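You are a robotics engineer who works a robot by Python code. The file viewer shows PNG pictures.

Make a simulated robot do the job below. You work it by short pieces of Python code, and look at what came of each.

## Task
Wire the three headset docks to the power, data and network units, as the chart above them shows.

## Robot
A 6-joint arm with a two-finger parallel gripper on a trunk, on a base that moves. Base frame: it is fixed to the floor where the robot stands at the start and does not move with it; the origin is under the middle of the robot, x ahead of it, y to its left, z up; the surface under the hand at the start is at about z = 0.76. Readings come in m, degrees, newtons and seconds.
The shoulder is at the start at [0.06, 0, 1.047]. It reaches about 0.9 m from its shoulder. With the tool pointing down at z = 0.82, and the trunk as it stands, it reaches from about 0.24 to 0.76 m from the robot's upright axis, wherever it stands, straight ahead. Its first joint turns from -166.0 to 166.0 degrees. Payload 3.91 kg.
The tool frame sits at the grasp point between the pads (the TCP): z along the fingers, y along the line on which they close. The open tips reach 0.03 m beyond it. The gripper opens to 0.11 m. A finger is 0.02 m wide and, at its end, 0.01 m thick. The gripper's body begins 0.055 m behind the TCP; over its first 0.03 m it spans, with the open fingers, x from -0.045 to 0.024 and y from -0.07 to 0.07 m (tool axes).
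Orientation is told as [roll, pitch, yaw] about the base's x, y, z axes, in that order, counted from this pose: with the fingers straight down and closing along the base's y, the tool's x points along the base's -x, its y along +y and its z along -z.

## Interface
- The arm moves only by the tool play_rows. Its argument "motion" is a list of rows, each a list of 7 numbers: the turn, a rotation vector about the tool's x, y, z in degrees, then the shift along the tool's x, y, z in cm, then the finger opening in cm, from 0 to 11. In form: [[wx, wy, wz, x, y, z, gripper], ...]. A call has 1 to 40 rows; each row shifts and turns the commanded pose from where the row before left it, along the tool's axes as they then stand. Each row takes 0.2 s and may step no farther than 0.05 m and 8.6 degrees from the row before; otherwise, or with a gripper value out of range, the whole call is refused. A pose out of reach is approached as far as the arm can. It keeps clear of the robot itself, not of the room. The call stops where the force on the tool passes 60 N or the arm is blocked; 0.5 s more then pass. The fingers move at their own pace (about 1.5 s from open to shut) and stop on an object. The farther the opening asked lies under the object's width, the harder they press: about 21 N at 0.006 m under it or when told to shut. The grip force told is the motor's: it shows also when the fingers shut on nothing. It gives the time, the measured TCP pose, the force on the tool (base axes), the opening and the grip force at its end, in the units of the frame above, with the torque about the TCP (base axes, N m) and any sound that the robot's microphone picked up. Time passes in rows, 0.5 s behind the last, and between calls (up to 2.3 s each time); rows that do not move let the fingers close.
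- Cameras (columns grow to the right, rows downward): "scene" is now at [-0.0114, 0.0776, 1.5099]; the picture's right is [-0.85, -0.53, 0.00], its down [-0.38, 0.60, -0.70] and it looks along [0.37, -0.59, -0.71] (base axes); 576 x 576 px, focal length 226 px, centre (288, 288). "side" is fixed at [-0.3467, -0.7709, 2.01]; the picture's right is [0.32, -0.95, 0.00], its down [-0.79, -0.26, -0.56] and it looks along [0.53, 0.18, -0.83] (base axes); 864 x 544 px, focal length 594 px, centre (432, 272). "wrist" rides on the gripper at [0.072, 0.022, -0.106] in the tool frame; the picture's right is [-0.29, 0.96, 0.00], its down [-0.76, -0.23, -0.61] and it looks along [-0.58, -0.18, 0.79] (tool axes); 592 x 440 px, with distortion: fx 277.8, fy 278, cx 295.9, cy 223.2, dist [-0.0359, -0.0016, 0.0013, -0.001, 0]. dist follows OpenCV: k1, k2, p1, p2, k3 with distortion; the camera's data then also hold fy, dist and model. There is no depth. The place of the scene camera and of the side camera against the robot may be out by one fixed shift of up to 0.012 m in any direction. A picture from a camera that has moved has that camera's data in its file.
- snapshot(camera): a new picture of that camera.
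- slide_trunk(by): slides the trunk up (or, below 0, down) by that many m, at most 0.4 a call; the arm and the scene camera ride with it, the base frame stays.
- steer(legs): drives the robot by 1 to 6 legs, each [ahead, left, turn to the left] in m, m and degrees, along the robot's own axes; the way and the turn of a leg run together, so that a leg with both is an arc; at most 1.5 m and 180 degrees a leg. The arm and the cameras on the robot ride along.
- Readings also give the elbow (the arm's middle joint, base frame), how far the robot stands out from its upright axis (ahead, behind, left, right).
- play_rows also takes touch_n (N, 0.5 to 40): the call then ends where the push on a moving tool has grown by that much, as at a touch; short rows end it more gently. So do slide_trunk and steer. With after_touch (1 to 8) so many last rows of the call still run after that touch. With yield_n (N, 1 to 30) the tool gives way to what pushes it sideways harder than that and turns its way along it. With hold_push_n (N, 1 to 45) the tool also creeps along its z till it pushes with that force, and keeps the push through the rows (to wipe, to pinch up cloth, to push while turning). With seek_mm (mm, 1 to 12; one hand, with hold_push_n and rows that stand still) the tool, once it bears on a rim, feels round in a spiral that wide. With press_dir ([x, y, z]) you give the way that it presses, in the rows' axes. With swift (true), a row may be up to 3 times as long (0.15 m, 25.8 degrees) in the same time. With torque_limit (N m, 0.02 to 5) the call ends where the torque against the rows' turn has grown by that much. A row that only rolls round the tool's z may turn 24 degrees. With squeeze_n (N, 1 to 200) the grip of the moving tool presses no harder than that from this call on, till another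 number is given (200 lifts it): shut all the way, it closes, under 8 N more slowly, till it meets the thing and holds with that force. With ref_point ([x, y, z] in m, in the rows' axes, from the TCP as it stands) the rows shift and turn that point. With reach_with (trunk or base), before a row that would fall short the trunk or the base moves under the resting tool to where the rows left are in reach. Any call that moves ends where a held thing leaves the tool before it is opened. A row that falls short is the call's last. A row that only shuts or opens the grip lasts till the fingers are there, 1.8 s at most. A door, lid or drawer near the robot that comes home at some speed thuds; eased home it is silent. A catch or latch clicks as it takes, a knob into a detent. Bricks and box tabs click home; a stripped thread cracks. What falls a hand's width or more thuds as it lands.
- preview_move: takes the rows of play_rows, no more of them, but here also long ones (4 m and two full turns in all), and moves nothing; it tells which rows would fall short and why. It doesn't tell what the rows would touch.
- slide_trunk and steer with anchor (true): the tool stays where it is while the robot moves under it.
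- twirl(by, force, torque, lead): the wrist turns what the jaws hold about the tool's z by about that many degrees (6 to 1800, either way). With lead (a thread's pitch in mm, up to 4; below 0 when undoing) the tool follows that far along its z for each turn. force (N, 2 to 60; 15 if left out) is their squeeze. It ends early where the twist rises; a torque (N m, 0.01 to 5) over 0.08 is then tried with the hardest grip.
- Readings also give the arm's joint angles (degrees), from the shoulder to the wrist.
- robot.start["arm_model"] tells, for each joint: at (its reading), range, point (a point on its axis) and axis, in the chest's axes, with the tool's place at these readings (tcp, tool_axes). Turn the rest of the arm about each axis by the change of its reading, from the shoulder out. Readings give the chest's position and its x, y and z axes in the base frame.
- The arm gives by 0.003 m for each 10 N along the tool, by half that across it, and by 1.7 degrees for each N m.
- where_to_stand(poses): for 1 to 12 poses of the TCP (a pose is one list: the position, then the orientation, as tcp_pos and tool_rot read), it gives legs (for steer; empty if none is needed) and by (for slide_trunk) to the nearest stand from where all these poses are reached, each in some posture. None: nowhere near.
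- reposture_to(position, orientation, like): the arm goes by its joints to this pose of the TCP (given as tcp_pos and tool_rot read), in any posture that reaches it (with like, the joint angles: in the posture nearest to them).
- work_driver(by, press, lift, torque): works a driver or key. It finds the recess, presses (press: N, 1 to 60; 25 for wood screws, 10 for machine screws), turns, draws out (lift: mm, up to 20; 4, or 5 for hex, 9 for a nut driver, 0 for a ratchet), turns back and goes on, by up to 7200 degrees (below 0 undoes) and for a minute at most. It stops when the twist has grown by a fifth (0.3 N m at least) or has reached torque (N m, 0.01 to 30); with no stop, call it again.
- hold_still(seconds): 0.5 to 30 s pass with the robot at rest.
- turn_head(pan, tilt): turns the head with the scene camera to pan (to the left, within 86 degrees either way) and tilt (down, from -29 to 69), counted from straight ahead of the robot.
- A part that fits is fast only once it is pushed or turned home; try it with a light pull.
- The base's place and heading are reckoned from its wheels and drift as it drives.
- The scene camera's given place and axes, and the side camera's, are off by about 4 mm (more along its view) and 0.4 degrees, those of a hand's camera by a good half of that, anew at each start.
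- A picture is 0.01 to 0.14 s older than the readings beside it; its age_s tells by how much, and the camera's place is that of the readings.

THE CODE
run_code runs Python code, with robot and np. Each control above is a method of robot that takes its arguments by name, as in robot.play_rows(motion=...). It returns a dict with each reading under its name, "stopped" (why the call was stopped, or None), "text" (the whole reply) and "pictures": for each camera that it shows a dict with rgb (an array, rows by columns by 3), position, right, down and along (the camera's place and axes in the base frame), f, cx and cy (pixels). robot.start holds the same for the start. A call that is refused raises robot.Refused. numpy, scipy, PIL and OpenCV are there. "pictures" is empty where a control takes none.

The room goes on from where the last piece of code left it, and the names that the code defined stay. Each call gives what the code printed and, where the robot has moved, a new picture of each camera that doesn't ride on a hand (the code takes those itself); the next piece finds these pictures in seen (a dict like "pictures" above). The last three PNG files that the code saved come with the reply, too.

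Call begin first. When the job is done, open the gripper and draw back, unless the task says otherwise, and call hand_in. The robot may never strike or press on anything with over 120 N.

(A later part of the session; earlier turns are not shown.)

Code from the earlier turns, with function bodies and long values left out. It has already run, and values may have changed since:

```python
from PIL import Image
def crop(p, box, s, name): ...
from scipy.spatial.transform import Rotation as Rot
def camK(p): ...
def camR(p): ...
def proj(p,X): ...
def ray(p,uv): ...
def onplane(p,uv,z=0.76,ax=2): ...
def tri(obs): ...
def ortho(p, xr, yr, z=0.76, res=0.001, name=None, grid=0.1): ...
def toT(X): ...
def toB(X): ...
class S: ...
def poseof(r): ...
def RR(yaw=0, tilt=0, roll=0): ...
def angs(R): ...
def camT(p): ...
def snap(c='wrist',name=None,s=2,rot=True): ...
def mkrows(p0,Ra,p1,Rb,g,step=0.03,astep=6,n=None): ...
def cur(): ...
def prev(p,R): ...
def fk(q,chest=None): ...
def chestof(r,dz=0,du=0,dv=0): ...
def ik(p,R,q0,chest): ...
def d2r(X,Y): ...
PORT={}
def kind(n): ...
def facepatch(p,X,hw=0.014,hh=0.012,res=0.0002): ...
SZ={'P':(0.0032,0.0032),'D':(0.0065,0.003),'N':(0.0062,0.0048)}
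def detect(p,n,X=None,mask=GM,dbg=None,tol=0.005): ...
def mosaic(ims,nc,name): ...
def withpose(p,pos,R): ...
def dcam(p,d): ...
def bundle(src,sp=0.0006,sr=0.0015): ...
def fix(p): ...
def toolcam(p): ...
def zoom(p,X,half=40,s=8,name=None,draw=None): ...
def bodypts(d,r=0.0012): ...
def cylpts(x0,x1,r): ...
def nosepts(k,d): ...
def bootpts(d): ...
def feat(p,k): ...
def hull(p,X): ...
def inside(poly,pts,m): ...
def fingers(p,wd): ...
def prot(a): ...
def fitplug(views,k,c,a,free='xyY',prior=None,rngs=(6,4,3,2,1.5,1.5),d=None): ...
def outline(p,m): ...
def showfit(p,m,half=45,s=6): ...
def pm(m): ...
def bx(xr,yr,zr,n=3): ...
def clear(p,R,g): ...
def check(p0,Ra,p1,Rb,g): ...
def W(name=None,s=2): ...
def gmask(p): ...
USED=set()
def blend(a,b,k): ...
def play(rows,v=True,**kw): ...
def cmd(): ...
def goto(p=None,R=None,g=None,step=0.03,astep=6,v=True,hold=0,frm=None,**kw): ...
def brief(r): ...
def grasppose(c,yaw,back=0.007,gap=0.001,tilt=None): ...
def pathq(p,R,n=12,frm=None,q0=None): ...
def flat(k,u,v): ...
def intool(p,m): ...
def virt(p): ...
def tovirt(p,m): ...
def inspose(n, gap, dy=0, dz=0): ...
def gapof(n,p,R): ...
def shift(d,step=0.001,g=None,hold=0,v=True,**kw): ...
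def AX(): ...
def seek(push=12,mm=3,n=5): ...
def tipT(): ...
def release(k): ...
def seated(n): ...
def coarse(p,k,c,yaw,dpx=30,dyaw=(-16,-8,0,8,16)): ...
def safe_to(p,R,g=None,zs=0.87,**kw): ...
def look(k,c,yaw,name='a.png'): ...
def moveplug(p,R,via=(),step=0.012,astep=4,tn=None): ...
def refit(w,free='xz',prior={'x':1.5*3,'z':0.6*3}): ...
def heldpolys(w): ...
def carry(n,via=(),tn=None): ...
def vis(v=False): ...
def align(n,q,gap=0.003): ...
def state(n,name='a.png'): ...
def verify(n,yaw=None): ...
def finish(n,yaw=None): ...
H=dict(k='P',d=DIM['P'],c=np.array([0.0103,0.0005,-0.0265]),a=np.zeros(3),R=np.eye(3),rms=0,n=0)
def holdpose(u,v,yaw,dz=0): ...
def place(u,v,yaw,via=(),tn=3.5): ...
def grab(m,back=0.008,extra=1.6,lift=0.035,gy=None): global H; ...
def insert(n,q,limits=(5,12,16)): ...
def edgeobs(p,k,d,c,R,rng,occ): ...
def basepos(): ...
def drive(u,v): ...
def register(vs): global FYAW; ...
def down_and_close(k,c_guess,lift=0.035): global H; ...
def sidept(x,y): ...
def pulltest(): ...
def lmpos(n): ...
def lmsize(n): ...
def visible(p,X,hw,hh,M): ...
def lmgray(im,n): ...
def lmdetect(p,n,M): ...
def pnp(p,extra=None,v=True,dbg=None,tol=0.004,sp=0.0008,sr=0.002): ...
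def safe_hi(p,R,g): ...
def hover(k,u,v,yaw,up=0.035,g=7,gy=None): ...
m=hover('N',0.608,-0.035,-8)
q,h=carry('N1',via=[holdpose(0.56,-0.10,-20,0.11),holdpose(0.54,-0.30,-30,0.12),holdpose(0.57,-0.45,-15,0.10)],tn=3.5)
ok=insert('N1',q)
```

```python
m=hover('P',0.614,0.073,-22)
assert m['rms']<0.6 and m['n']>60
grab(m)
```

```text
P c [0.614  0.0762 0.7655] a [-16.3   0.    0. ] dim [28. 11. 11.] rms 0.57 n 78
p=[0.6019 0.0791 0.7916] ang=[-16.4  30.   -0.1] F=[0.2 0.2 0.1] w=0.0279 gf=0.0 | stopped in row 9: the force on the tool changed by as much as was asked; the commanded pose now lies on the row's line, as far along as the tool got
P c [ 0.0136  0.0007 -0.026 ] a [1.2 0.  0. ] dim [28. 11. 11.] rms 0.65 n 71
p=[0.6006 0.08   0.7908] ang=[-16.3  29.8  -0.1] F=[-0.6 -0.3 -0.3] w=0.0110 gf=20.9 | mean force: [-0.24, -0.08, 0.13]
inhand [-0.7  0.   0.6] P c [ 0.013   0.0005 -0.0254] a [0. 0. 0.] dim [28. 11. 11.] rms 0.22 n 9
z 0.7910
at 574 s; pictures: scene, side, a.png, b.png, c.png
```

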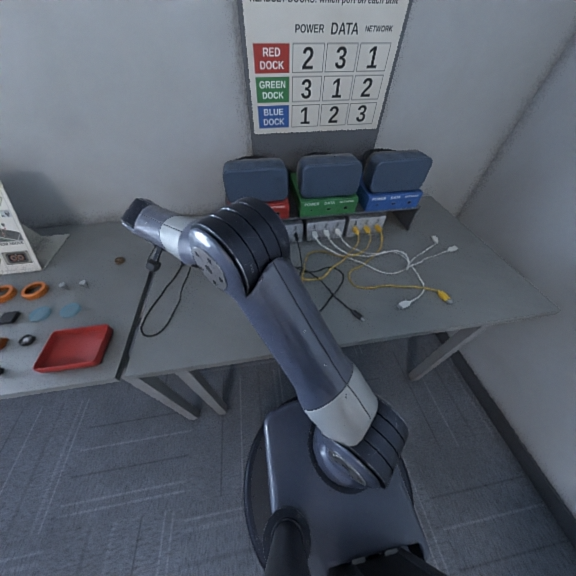

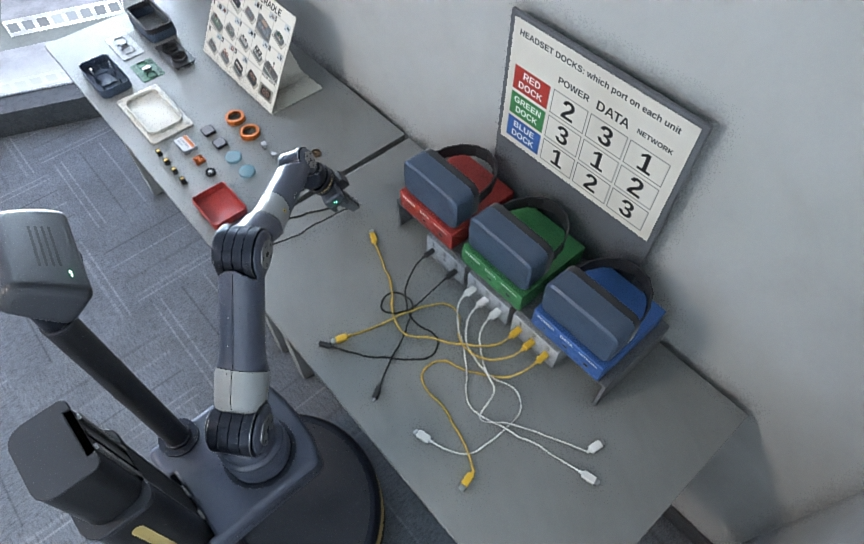

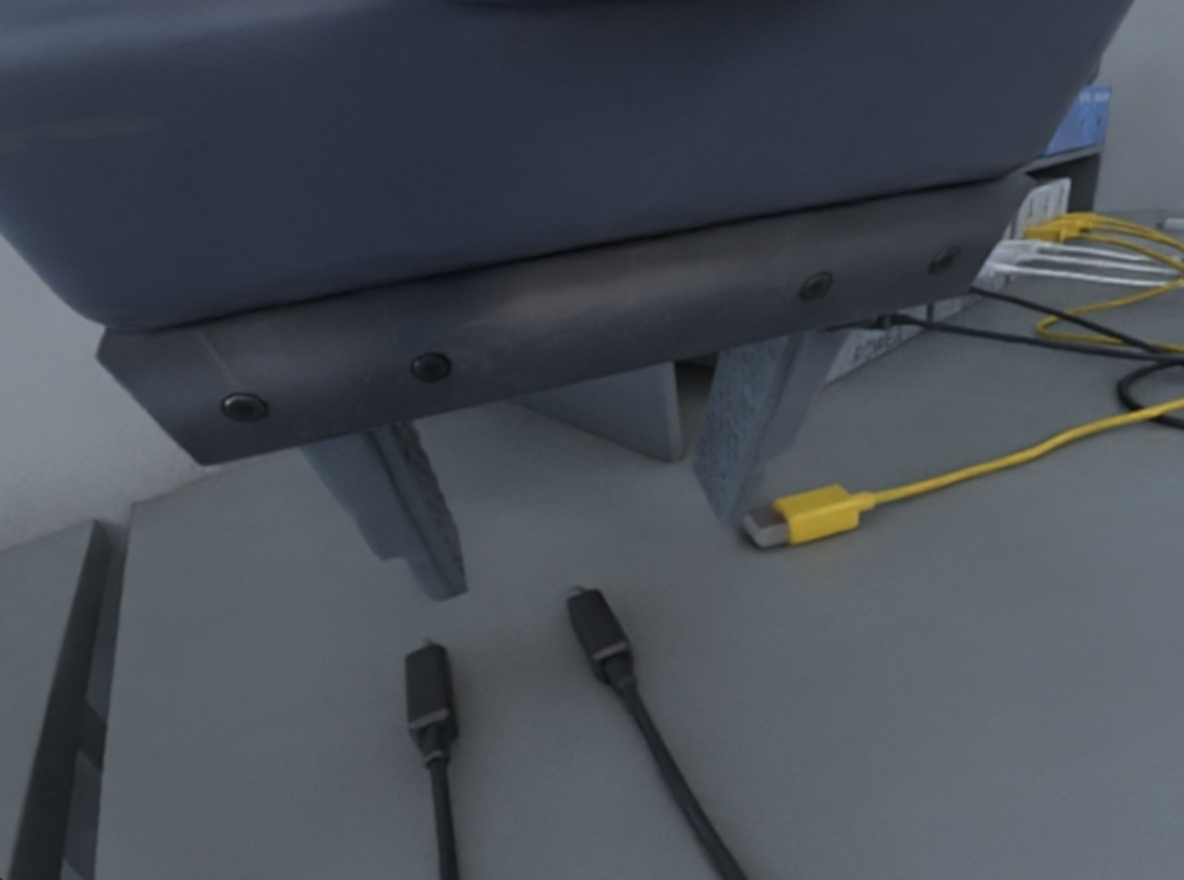

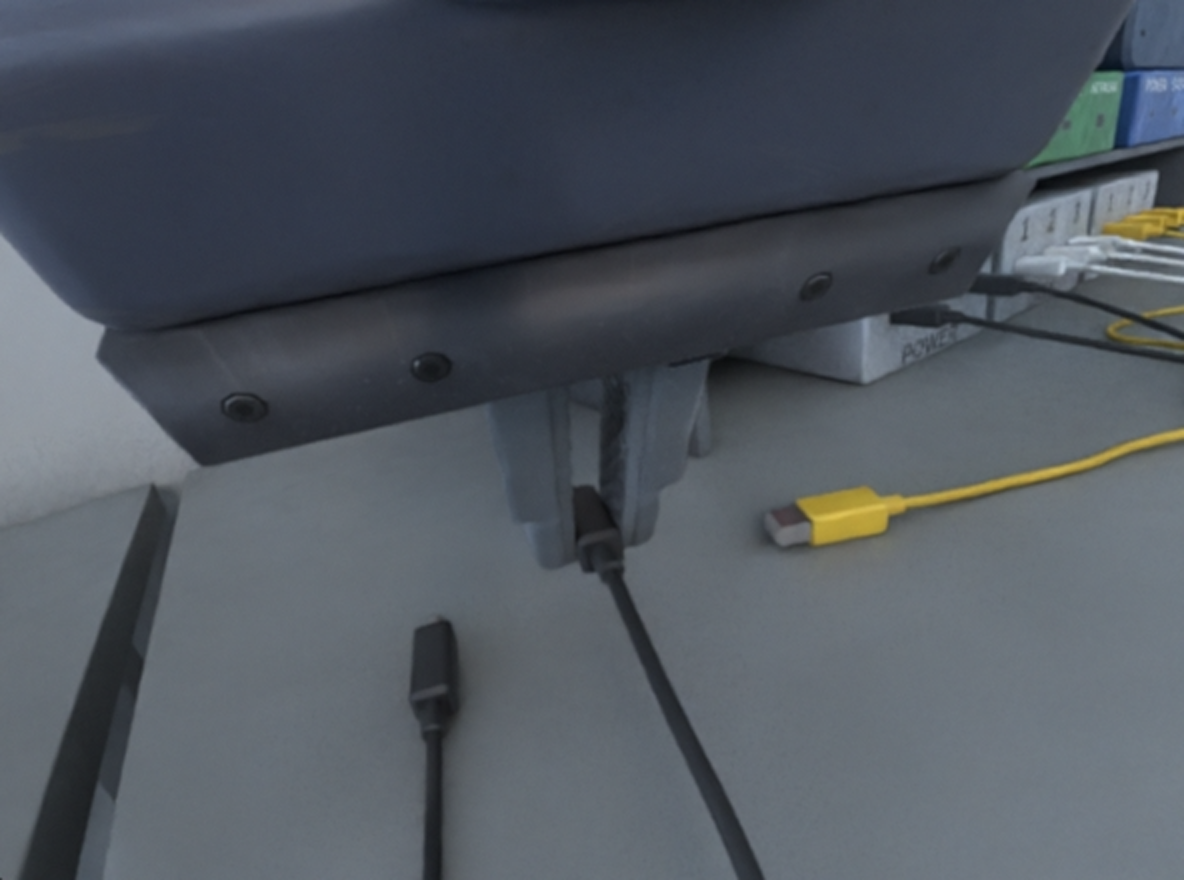

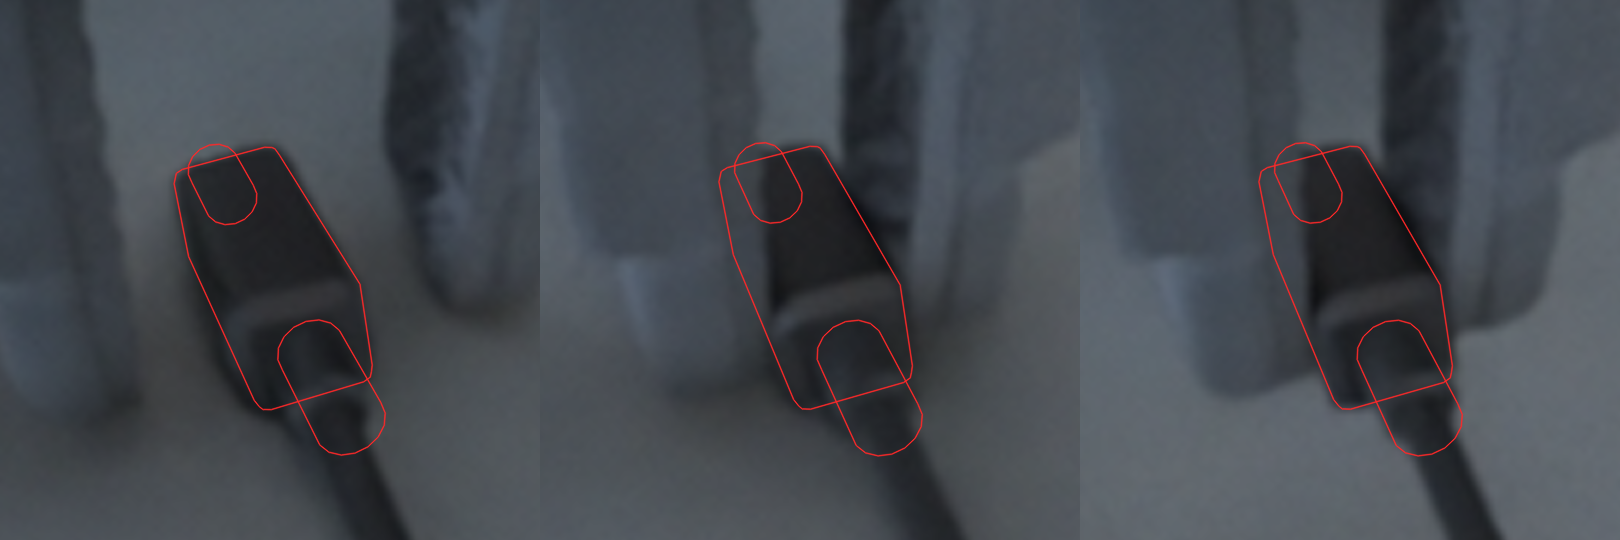

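```python
H['c']=np.array([0.0133,0.0005,-0.0258])
q,h=carry('P2',via=[holdpose(0.57,0.0,-20,0.09),holdpose(0.57,-0.19,-10,0.09)],tn=3.5)
```

```text
p=[ 0.6275 -0.2033  0.823 ] ang=[ 0.  30.1 -0.3] F=[-1.   0.9 -0.3] w=0.0110 gf=20.9 | mean force: [-0.37, 0.06, -0.4]
pnp #D3 #N1 d [-0.1 -0.1  0.1] [-0.01 -0.    0.  ] res [0. 0.]
inhand [-0.4  0.   0.4] P c [ 0.0129  0.0005 -0.0254] a [0. 0. 0.] dim [28. 11. 11.] rms 0.19 n 9
at 592 s; pictures: scene, side, a.png, b.png
```

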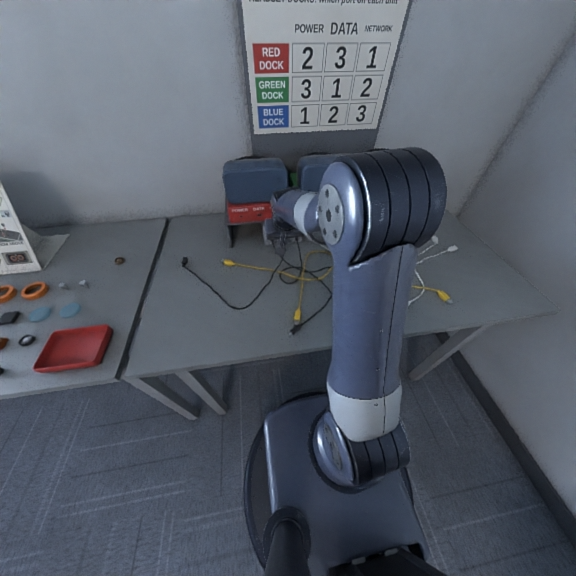

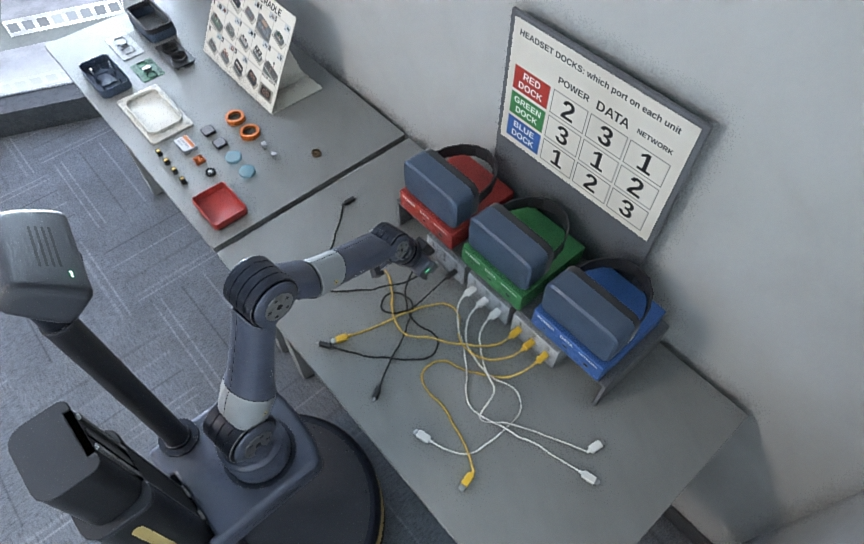

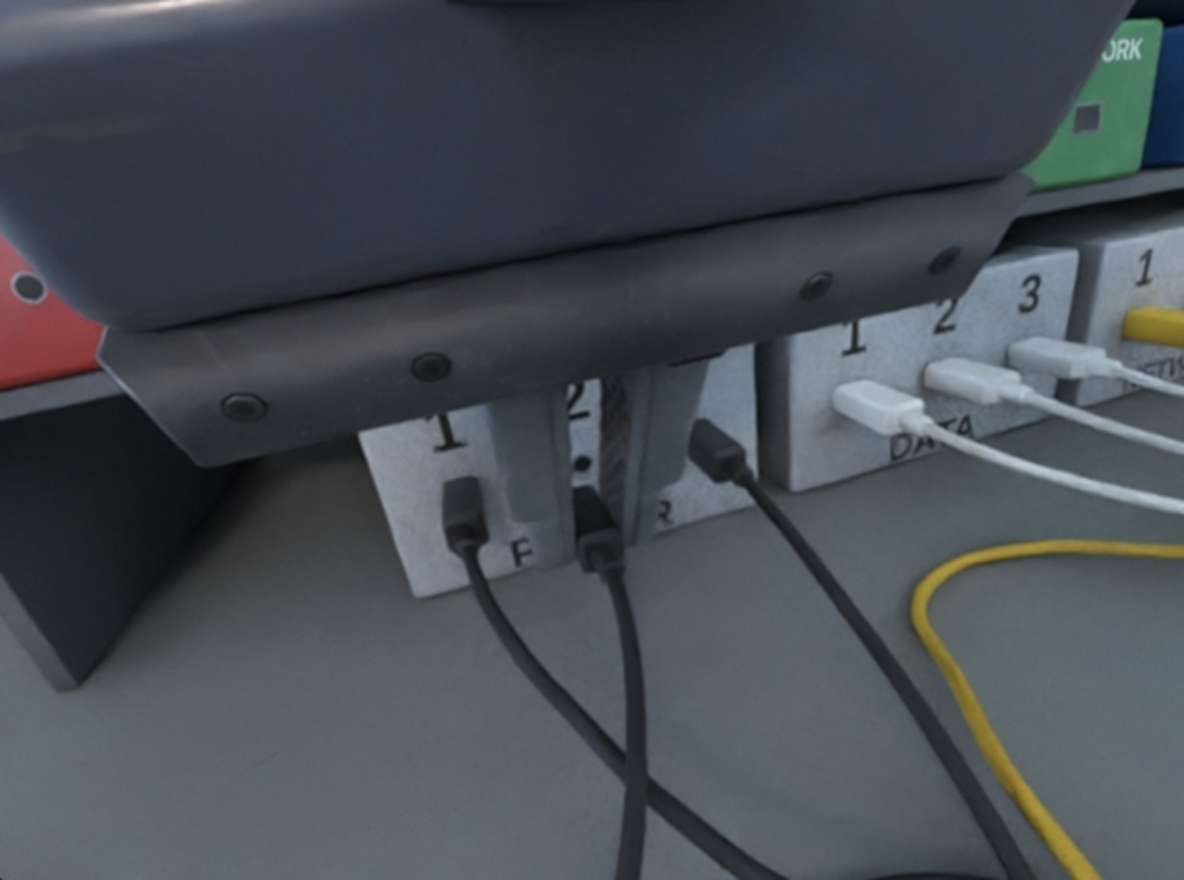

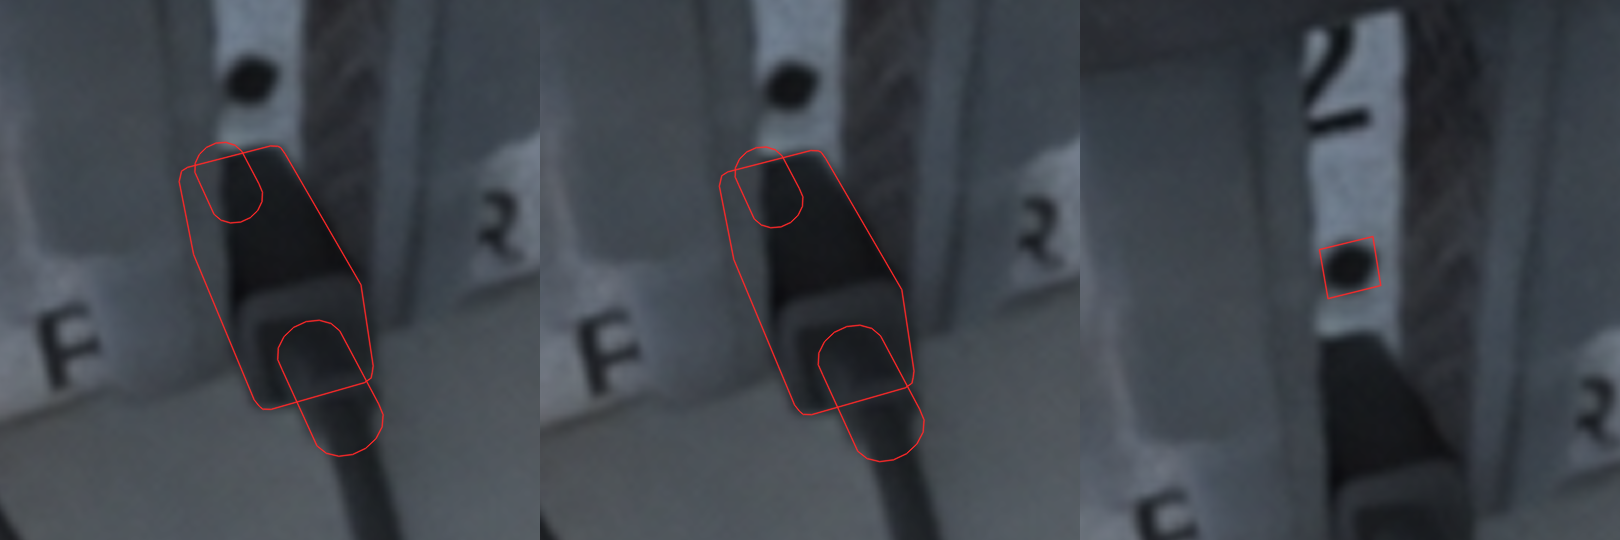

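```python
ok=insert('P2',q); print(ok)
if ok: finish('P2')
```

```text
align [-2.4 -0.2 -1.3] [ 0.2 30.   0.3] 2
align [-2.9 -0.8 -0. ] [ 0.3 29.8 -0.2] 2
p=[ 0.6438 -0.2121  0.8231] ang=[ 0.1 29.9 -0.3] F=[ 0.  -1.  -0.6] w=0.0110 gf=20.9 | stopped in row 7: the force on the tool changed by as much as was asked; the commanded pose now lies on the row's line, as far along as the tool got
tip in port [ 1.2 -0.6 -0.2] [ 0.1 29.9 -0.3]
p=[ 0.6539 -0.2123  0.8238] ang=[-0.1 29.5 -0.1] F=[-9.3 -2.3 -0.3] w=0.0110 gf=20.7 | heard: snap
tip in port [10.5 -0.3 -0.4] [-0.  29.4 -0. ]
tip in port [10.5 -0.3 -0.4] [-0.  29.4 -0. ]
True
p=[ 0.6539 -0.2123  0.8237] ang=[-0.1 29.6  0. ] F=[-2.2 -1.8 -2. ] w=0.0110 gf=20.4 | stopped in row 8: the force on the tool changed by as much as was asked; the commanded pose now lies on the row's line, as far along as the tool got
p=[ 0.6537 -0.2123  0.8236] ang=[-0.1 29.9  0. ] F=[ 1.5 -2.7  0.1] w=0.0110 gf=21.1 | stopped in row 3: the force on the tool changed by as much as was asked; the commanded pose now lies on the row's line, as far along as the tool got
pull: stopped True moved mm [-0.1  0.  -0.1] F [ 1.5 -2.7  0.1]
p=[ 0.6426 -0.2113  0.8588] ang=[ 0.5 30.1 -0.1] F=[ 0.1 -0.3  0.2] w=0.0210 gf=0.1
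pnp #P2 #P3 d [-0.1 -0.3  0.4] [-0.02 -0.01 -0.01] res [0.1 0.1]
P2 off seat mm [0.5 0.  0.4] pitch 0.5 62
at 608 s; pictures: scene, side, a.png, b.png
```

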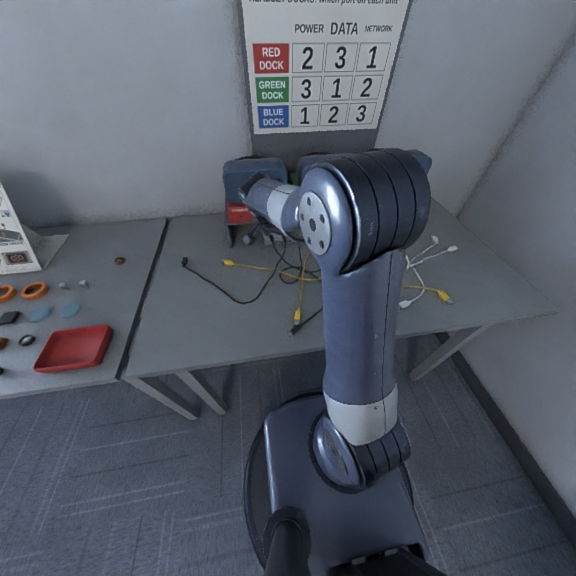

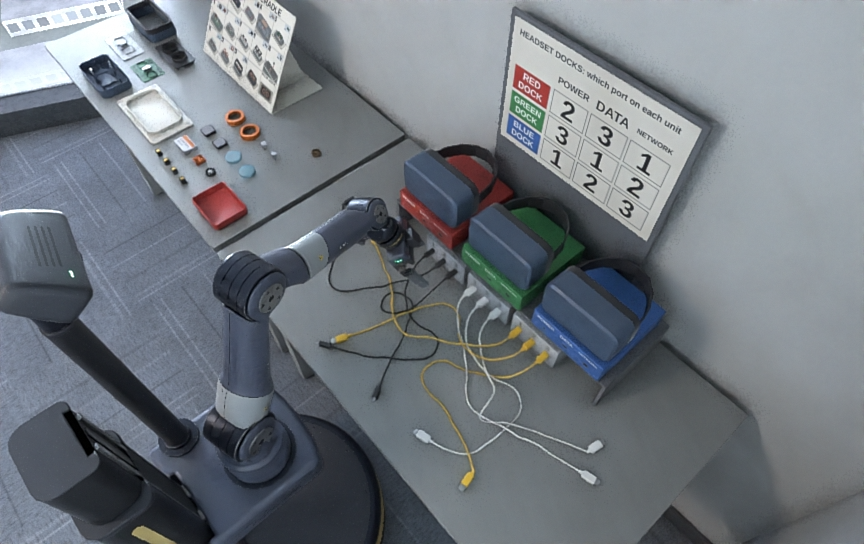

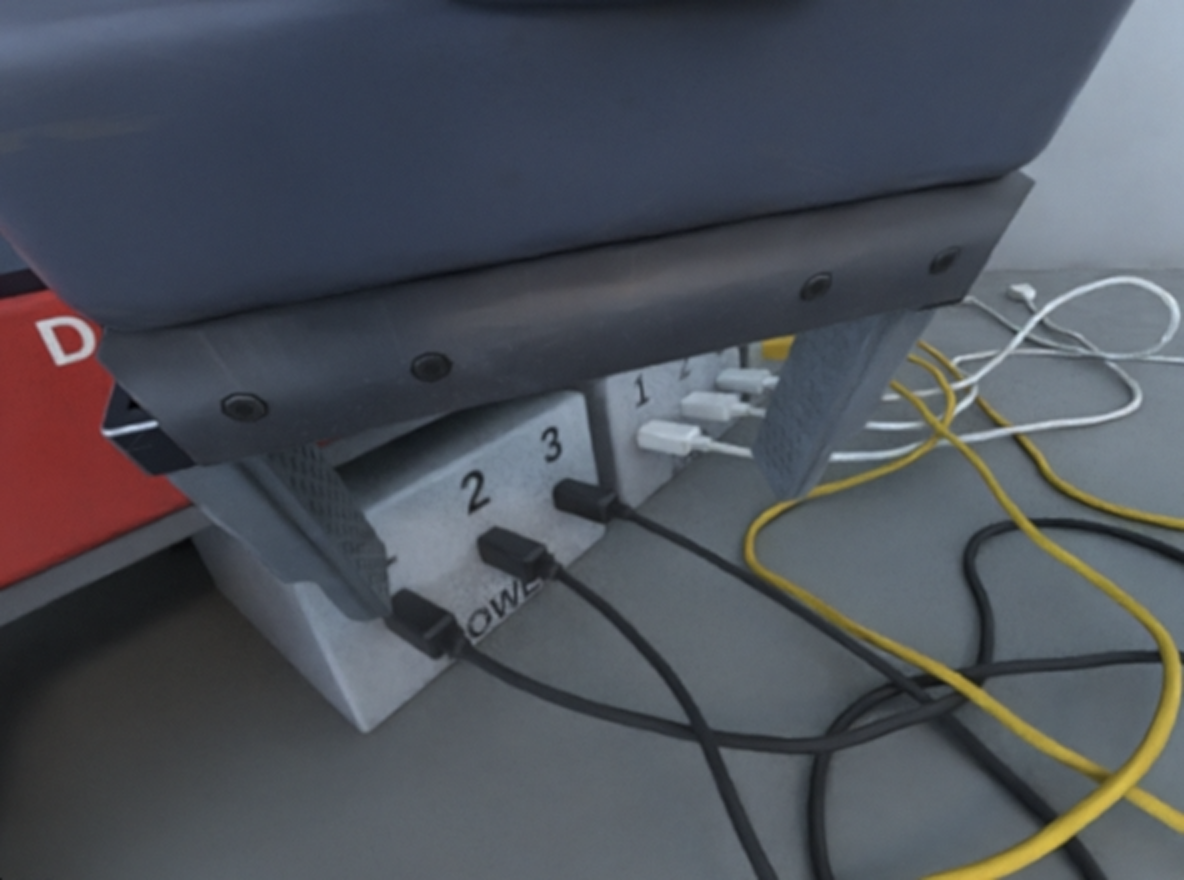

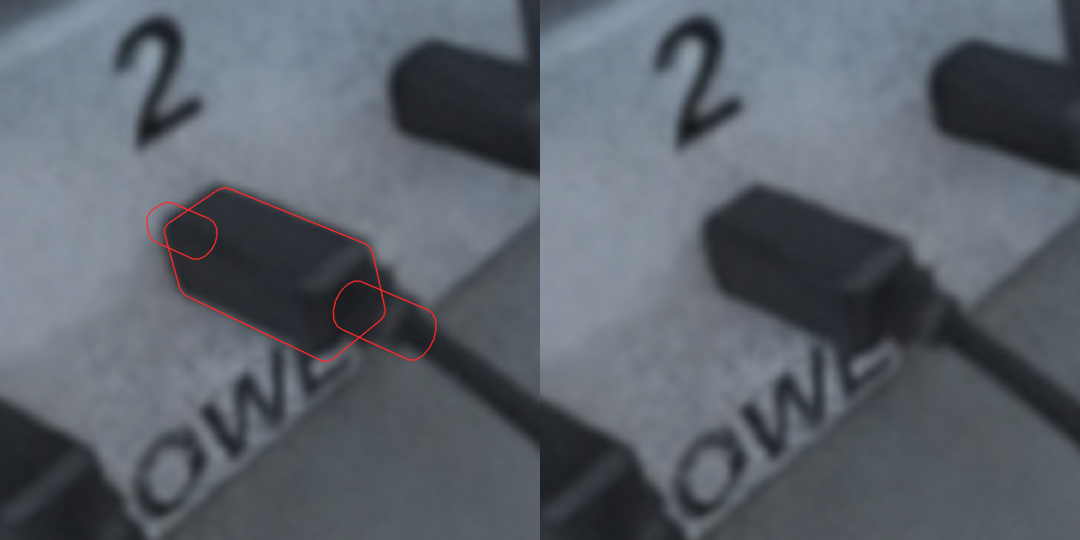

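```python
safe_to([0.60,-0.42,0.875],RR(65,20),g=11,zs=0.92); play([[0,0,0,0,0,0,11]],v=False); w1=pnp(W())
safe_to([0.60,-0.42,0.875],RR(-65,20),g=11,zs=0.92); play([[0,0,0,0,0,0,11]],v=False); w2=pnp(W())
ims=[]
for p in (w1,w2):
    im=zoom(p,PORT['D3']+[-0.015,0.02,0],80,5,draw=[x for n in('D1','D2','D3','N1') for x in outline(p,seated(n))[:1]])[0]; ims.append(im)
for p in (w1,w2): ims.append(zoom(p,PORT['D3']+[-0.015,0.02,0],80,5)[0])
mosaic(ims,2,'a.png')
OV=[]
for v in (-0.55,-0.25):
    safe_to([0.56,v,1.0],RR(0,5),g=11,zs=0.95); play([[0,0,0,0,0,0,11]],v=False); OV.append(W())
ortho(OV[0],(0.26,0.70),(-0.88,-0.28),z=0.768,res=0.0005,name='b.png',grid=0.1)
ortho(OV[1],(0.26,0.70),(-0.55,0.15),z=0.768,res=0.0005,name='c.png',grid=0.1)
```

```text
pnp #D2 #N1 #N2 d [-1.   0.1 -0.1] [ 0.03  0.02 -0.03] res [0.1 0.2 0.1]
pnp gD #D2 #N1 d [-0.4 -0.6  0.4] [-0.42  0.06 -0.07] res [0.1 0.3 0.1]
at 633 s; pictures: scene, side, a.png, b.png, c.png
```

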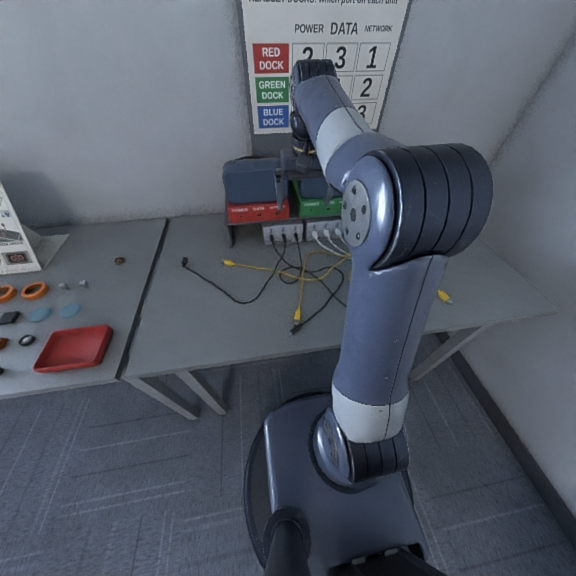

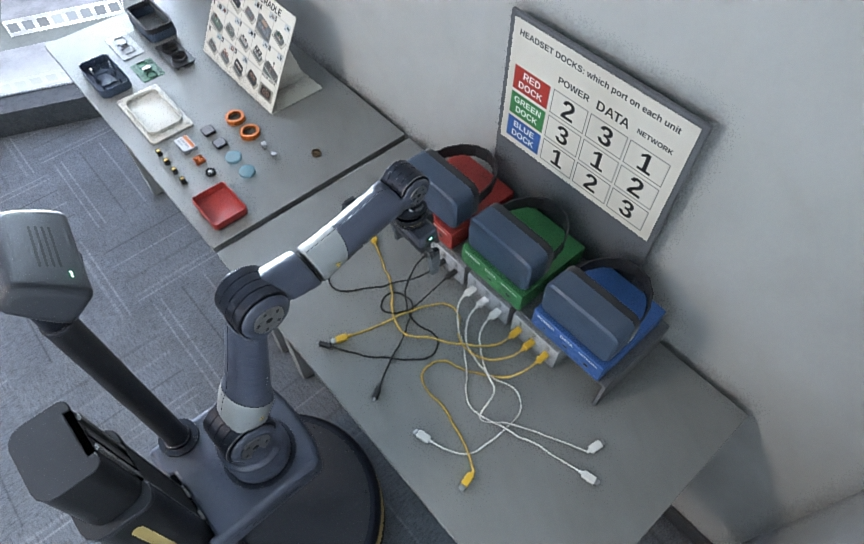

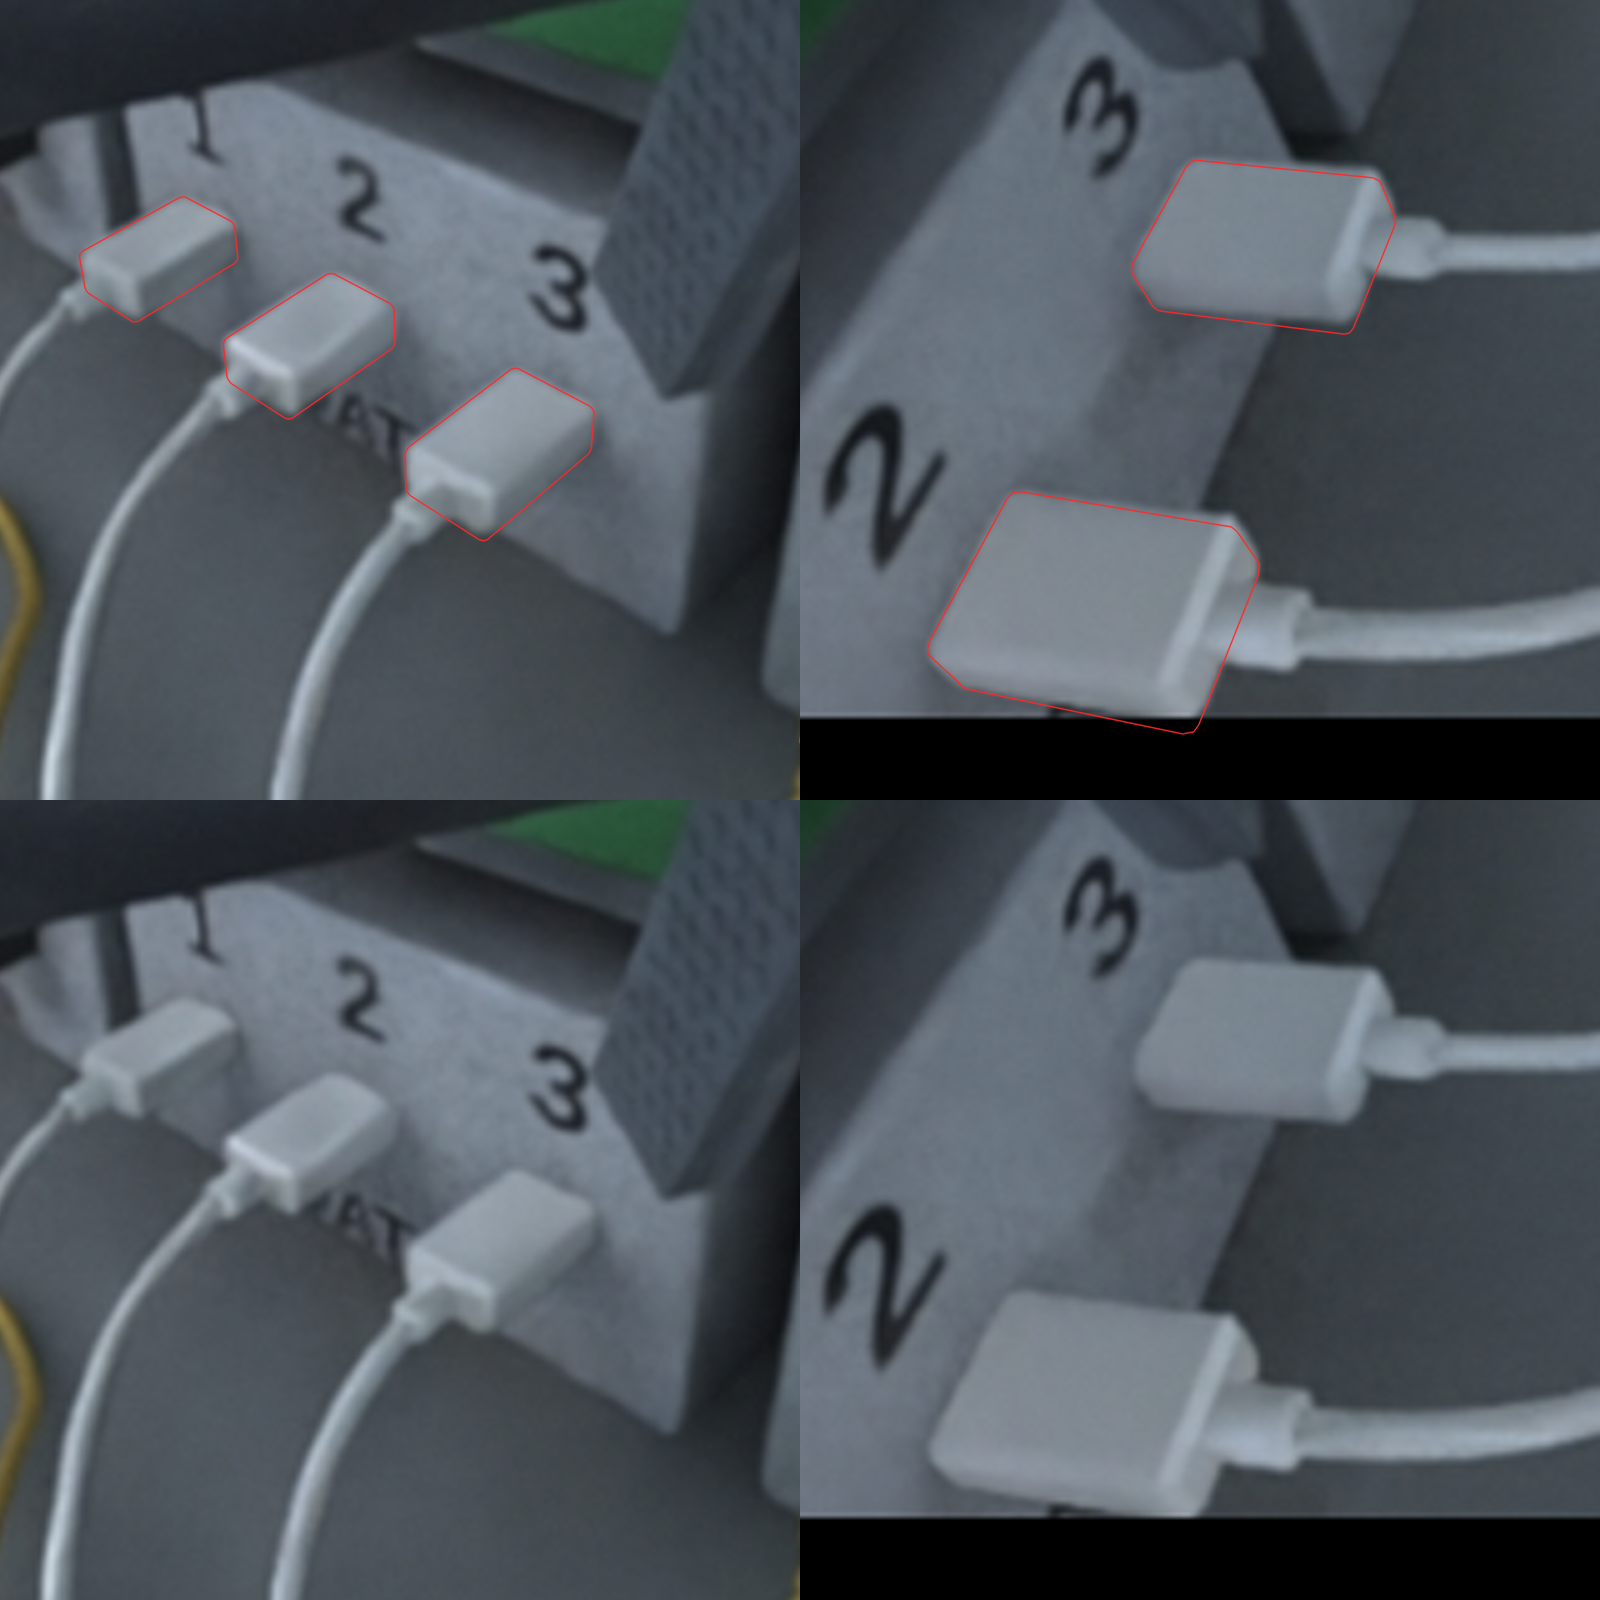

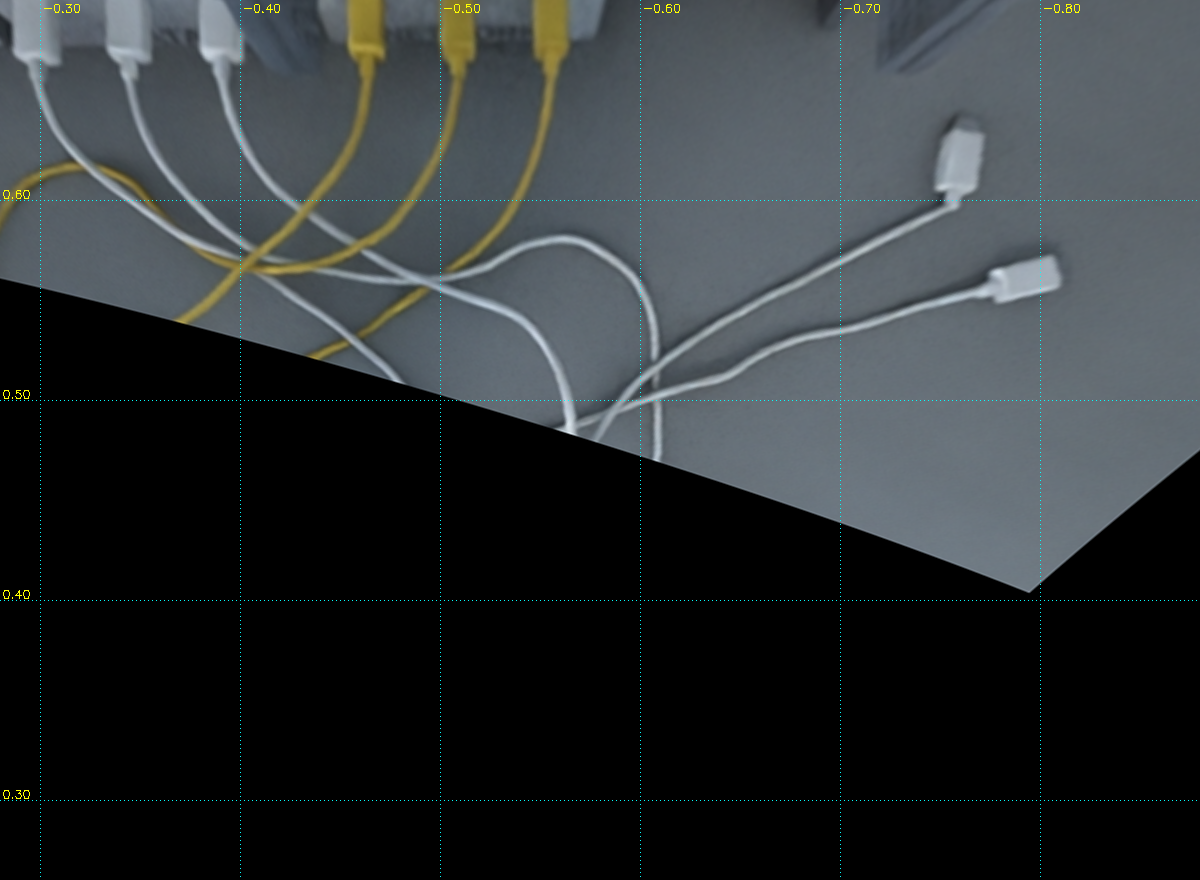

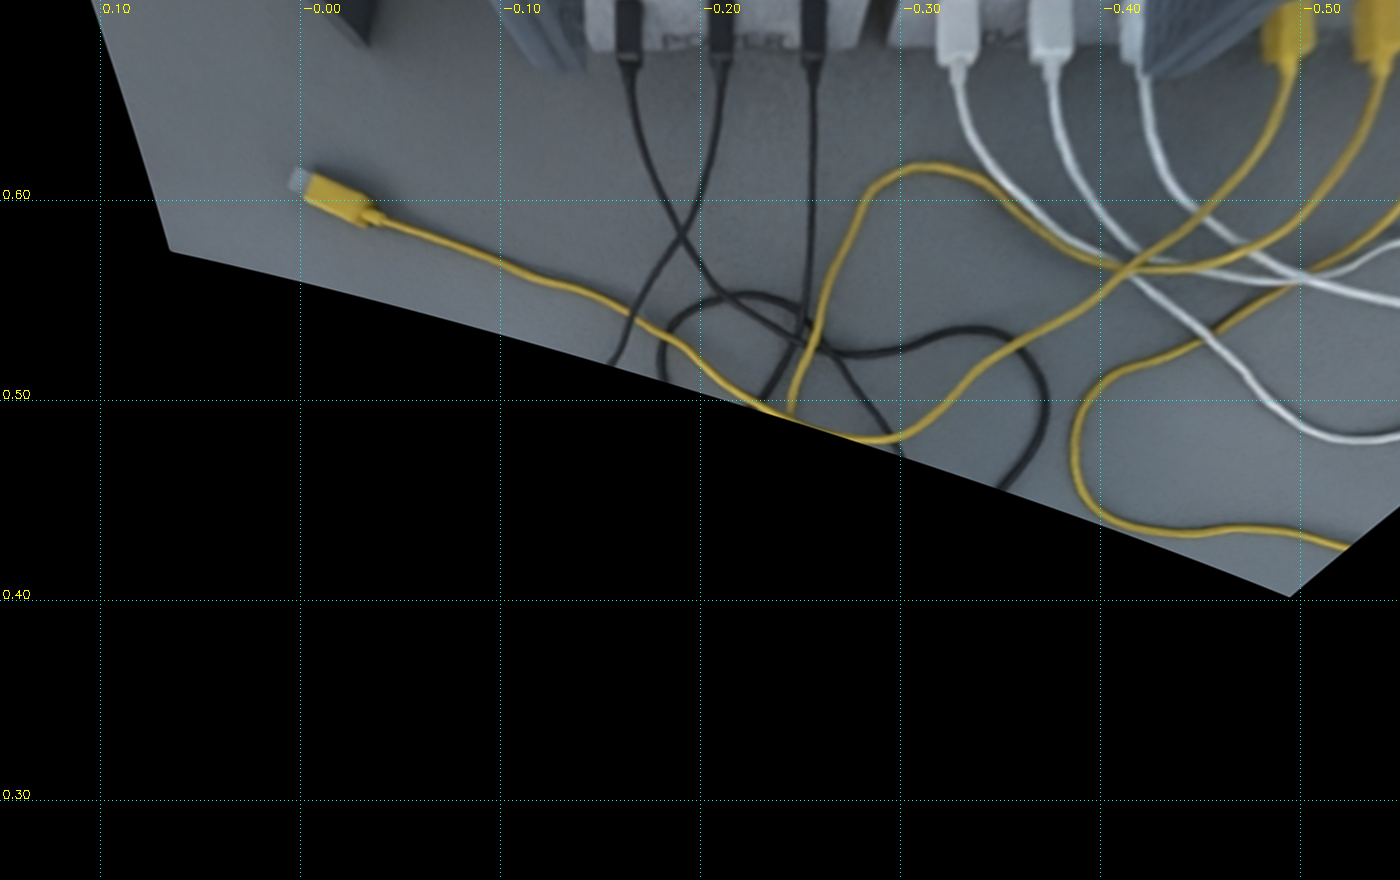

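```python
BOXES=[((-0.024,0.024),(-0.072,0.072),(-0.12,-0.055)),((-0.048,0),(-0.03,0.03),(-0.12,-0.055)),((0.06,0.11),(0.0,0.05),(-0.15,-0.1)),((-0.045,0.045),(-0.045,0.045),(-0.25,-0.12))]
def plugclear(p,R,g):
    X=np.array([PORT[n]-AX()*d for n in USED for d in(0.005,0.02,0.035,0.05)]); L=(X-p)@R; out=1
    for b in BOXES+[((-0.01,0.01),tuple(sorted((s*g/200,s*(g/200+0.015)))),(-0.055,0.03)) for s in(1,-1)]:
        b=np.array(b); d=np.linalg.norm(np.maximum(0,np.maximum(b[:,0]-L,L-b[:,1])),axis=1); out=min(out,d.min())
    return out-0.008
_check=check
def check(p0,Ra,p1,Rb,g):
    _check(p0,Ra,p1,Rb,g); rv=Rot.from_matrix(Ra.T@Rb).as_rotvec()
    c=[plugclear(p0+t*(p1-p0),Ra@Rot.from_rotvec(rv*t).as_matrix(),g) for t in np.linspace(0,1,15)]
    if min(c)<min(0.002,c[0]-0.0005): raise Exception('near a plugged plug %.4f'%min(c))
def carry(n,via=(),tn=3.5,up=0.02):
    p,R=inspose(n,0.015,0.008)
    moveplug(p-[0.03,0,-up],R,via,tn=tn); goto(p,R,step=0.008,hold=2,touch_n=4)
    w=W('a.png'); q=pnp(w,heldpolys(w)); h=refit(w); hw,hh=SZ[kind(n)]
    rect=PORT[n]+np.array([[0,a*hw,b*hh] for a,b in((1,1),(1,-1),(-1,-1),(-1,1),(1,1))])
    Image.fromarray(np.hstack([showfit(virt(w),H),showfit(virt(w),h),zoom(q,PORT[n],45,6,draw=[rect])[0]])).save('b.png')
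    return q,h
m=hover('N',0.599,-0.019,66)
m2=fitplug([W()],'N',m['c'],m['a'],'xyYWH',rngs=(2,1.5)); pm(m2)
```

```text
N c [ 0.6018 -0.0181  0.766 ] a [65.2  0.   0. ] dim [28.  14.4 12. ] rms 0.23 n 84
N c [ 0.6017 -0.0182  0.766 ] a [65.  0.  0.] dim [28.     14.5314 12.4487] rms 0.14 n 86
at 639 s; pictures: scene, side, a.png, b.png
```

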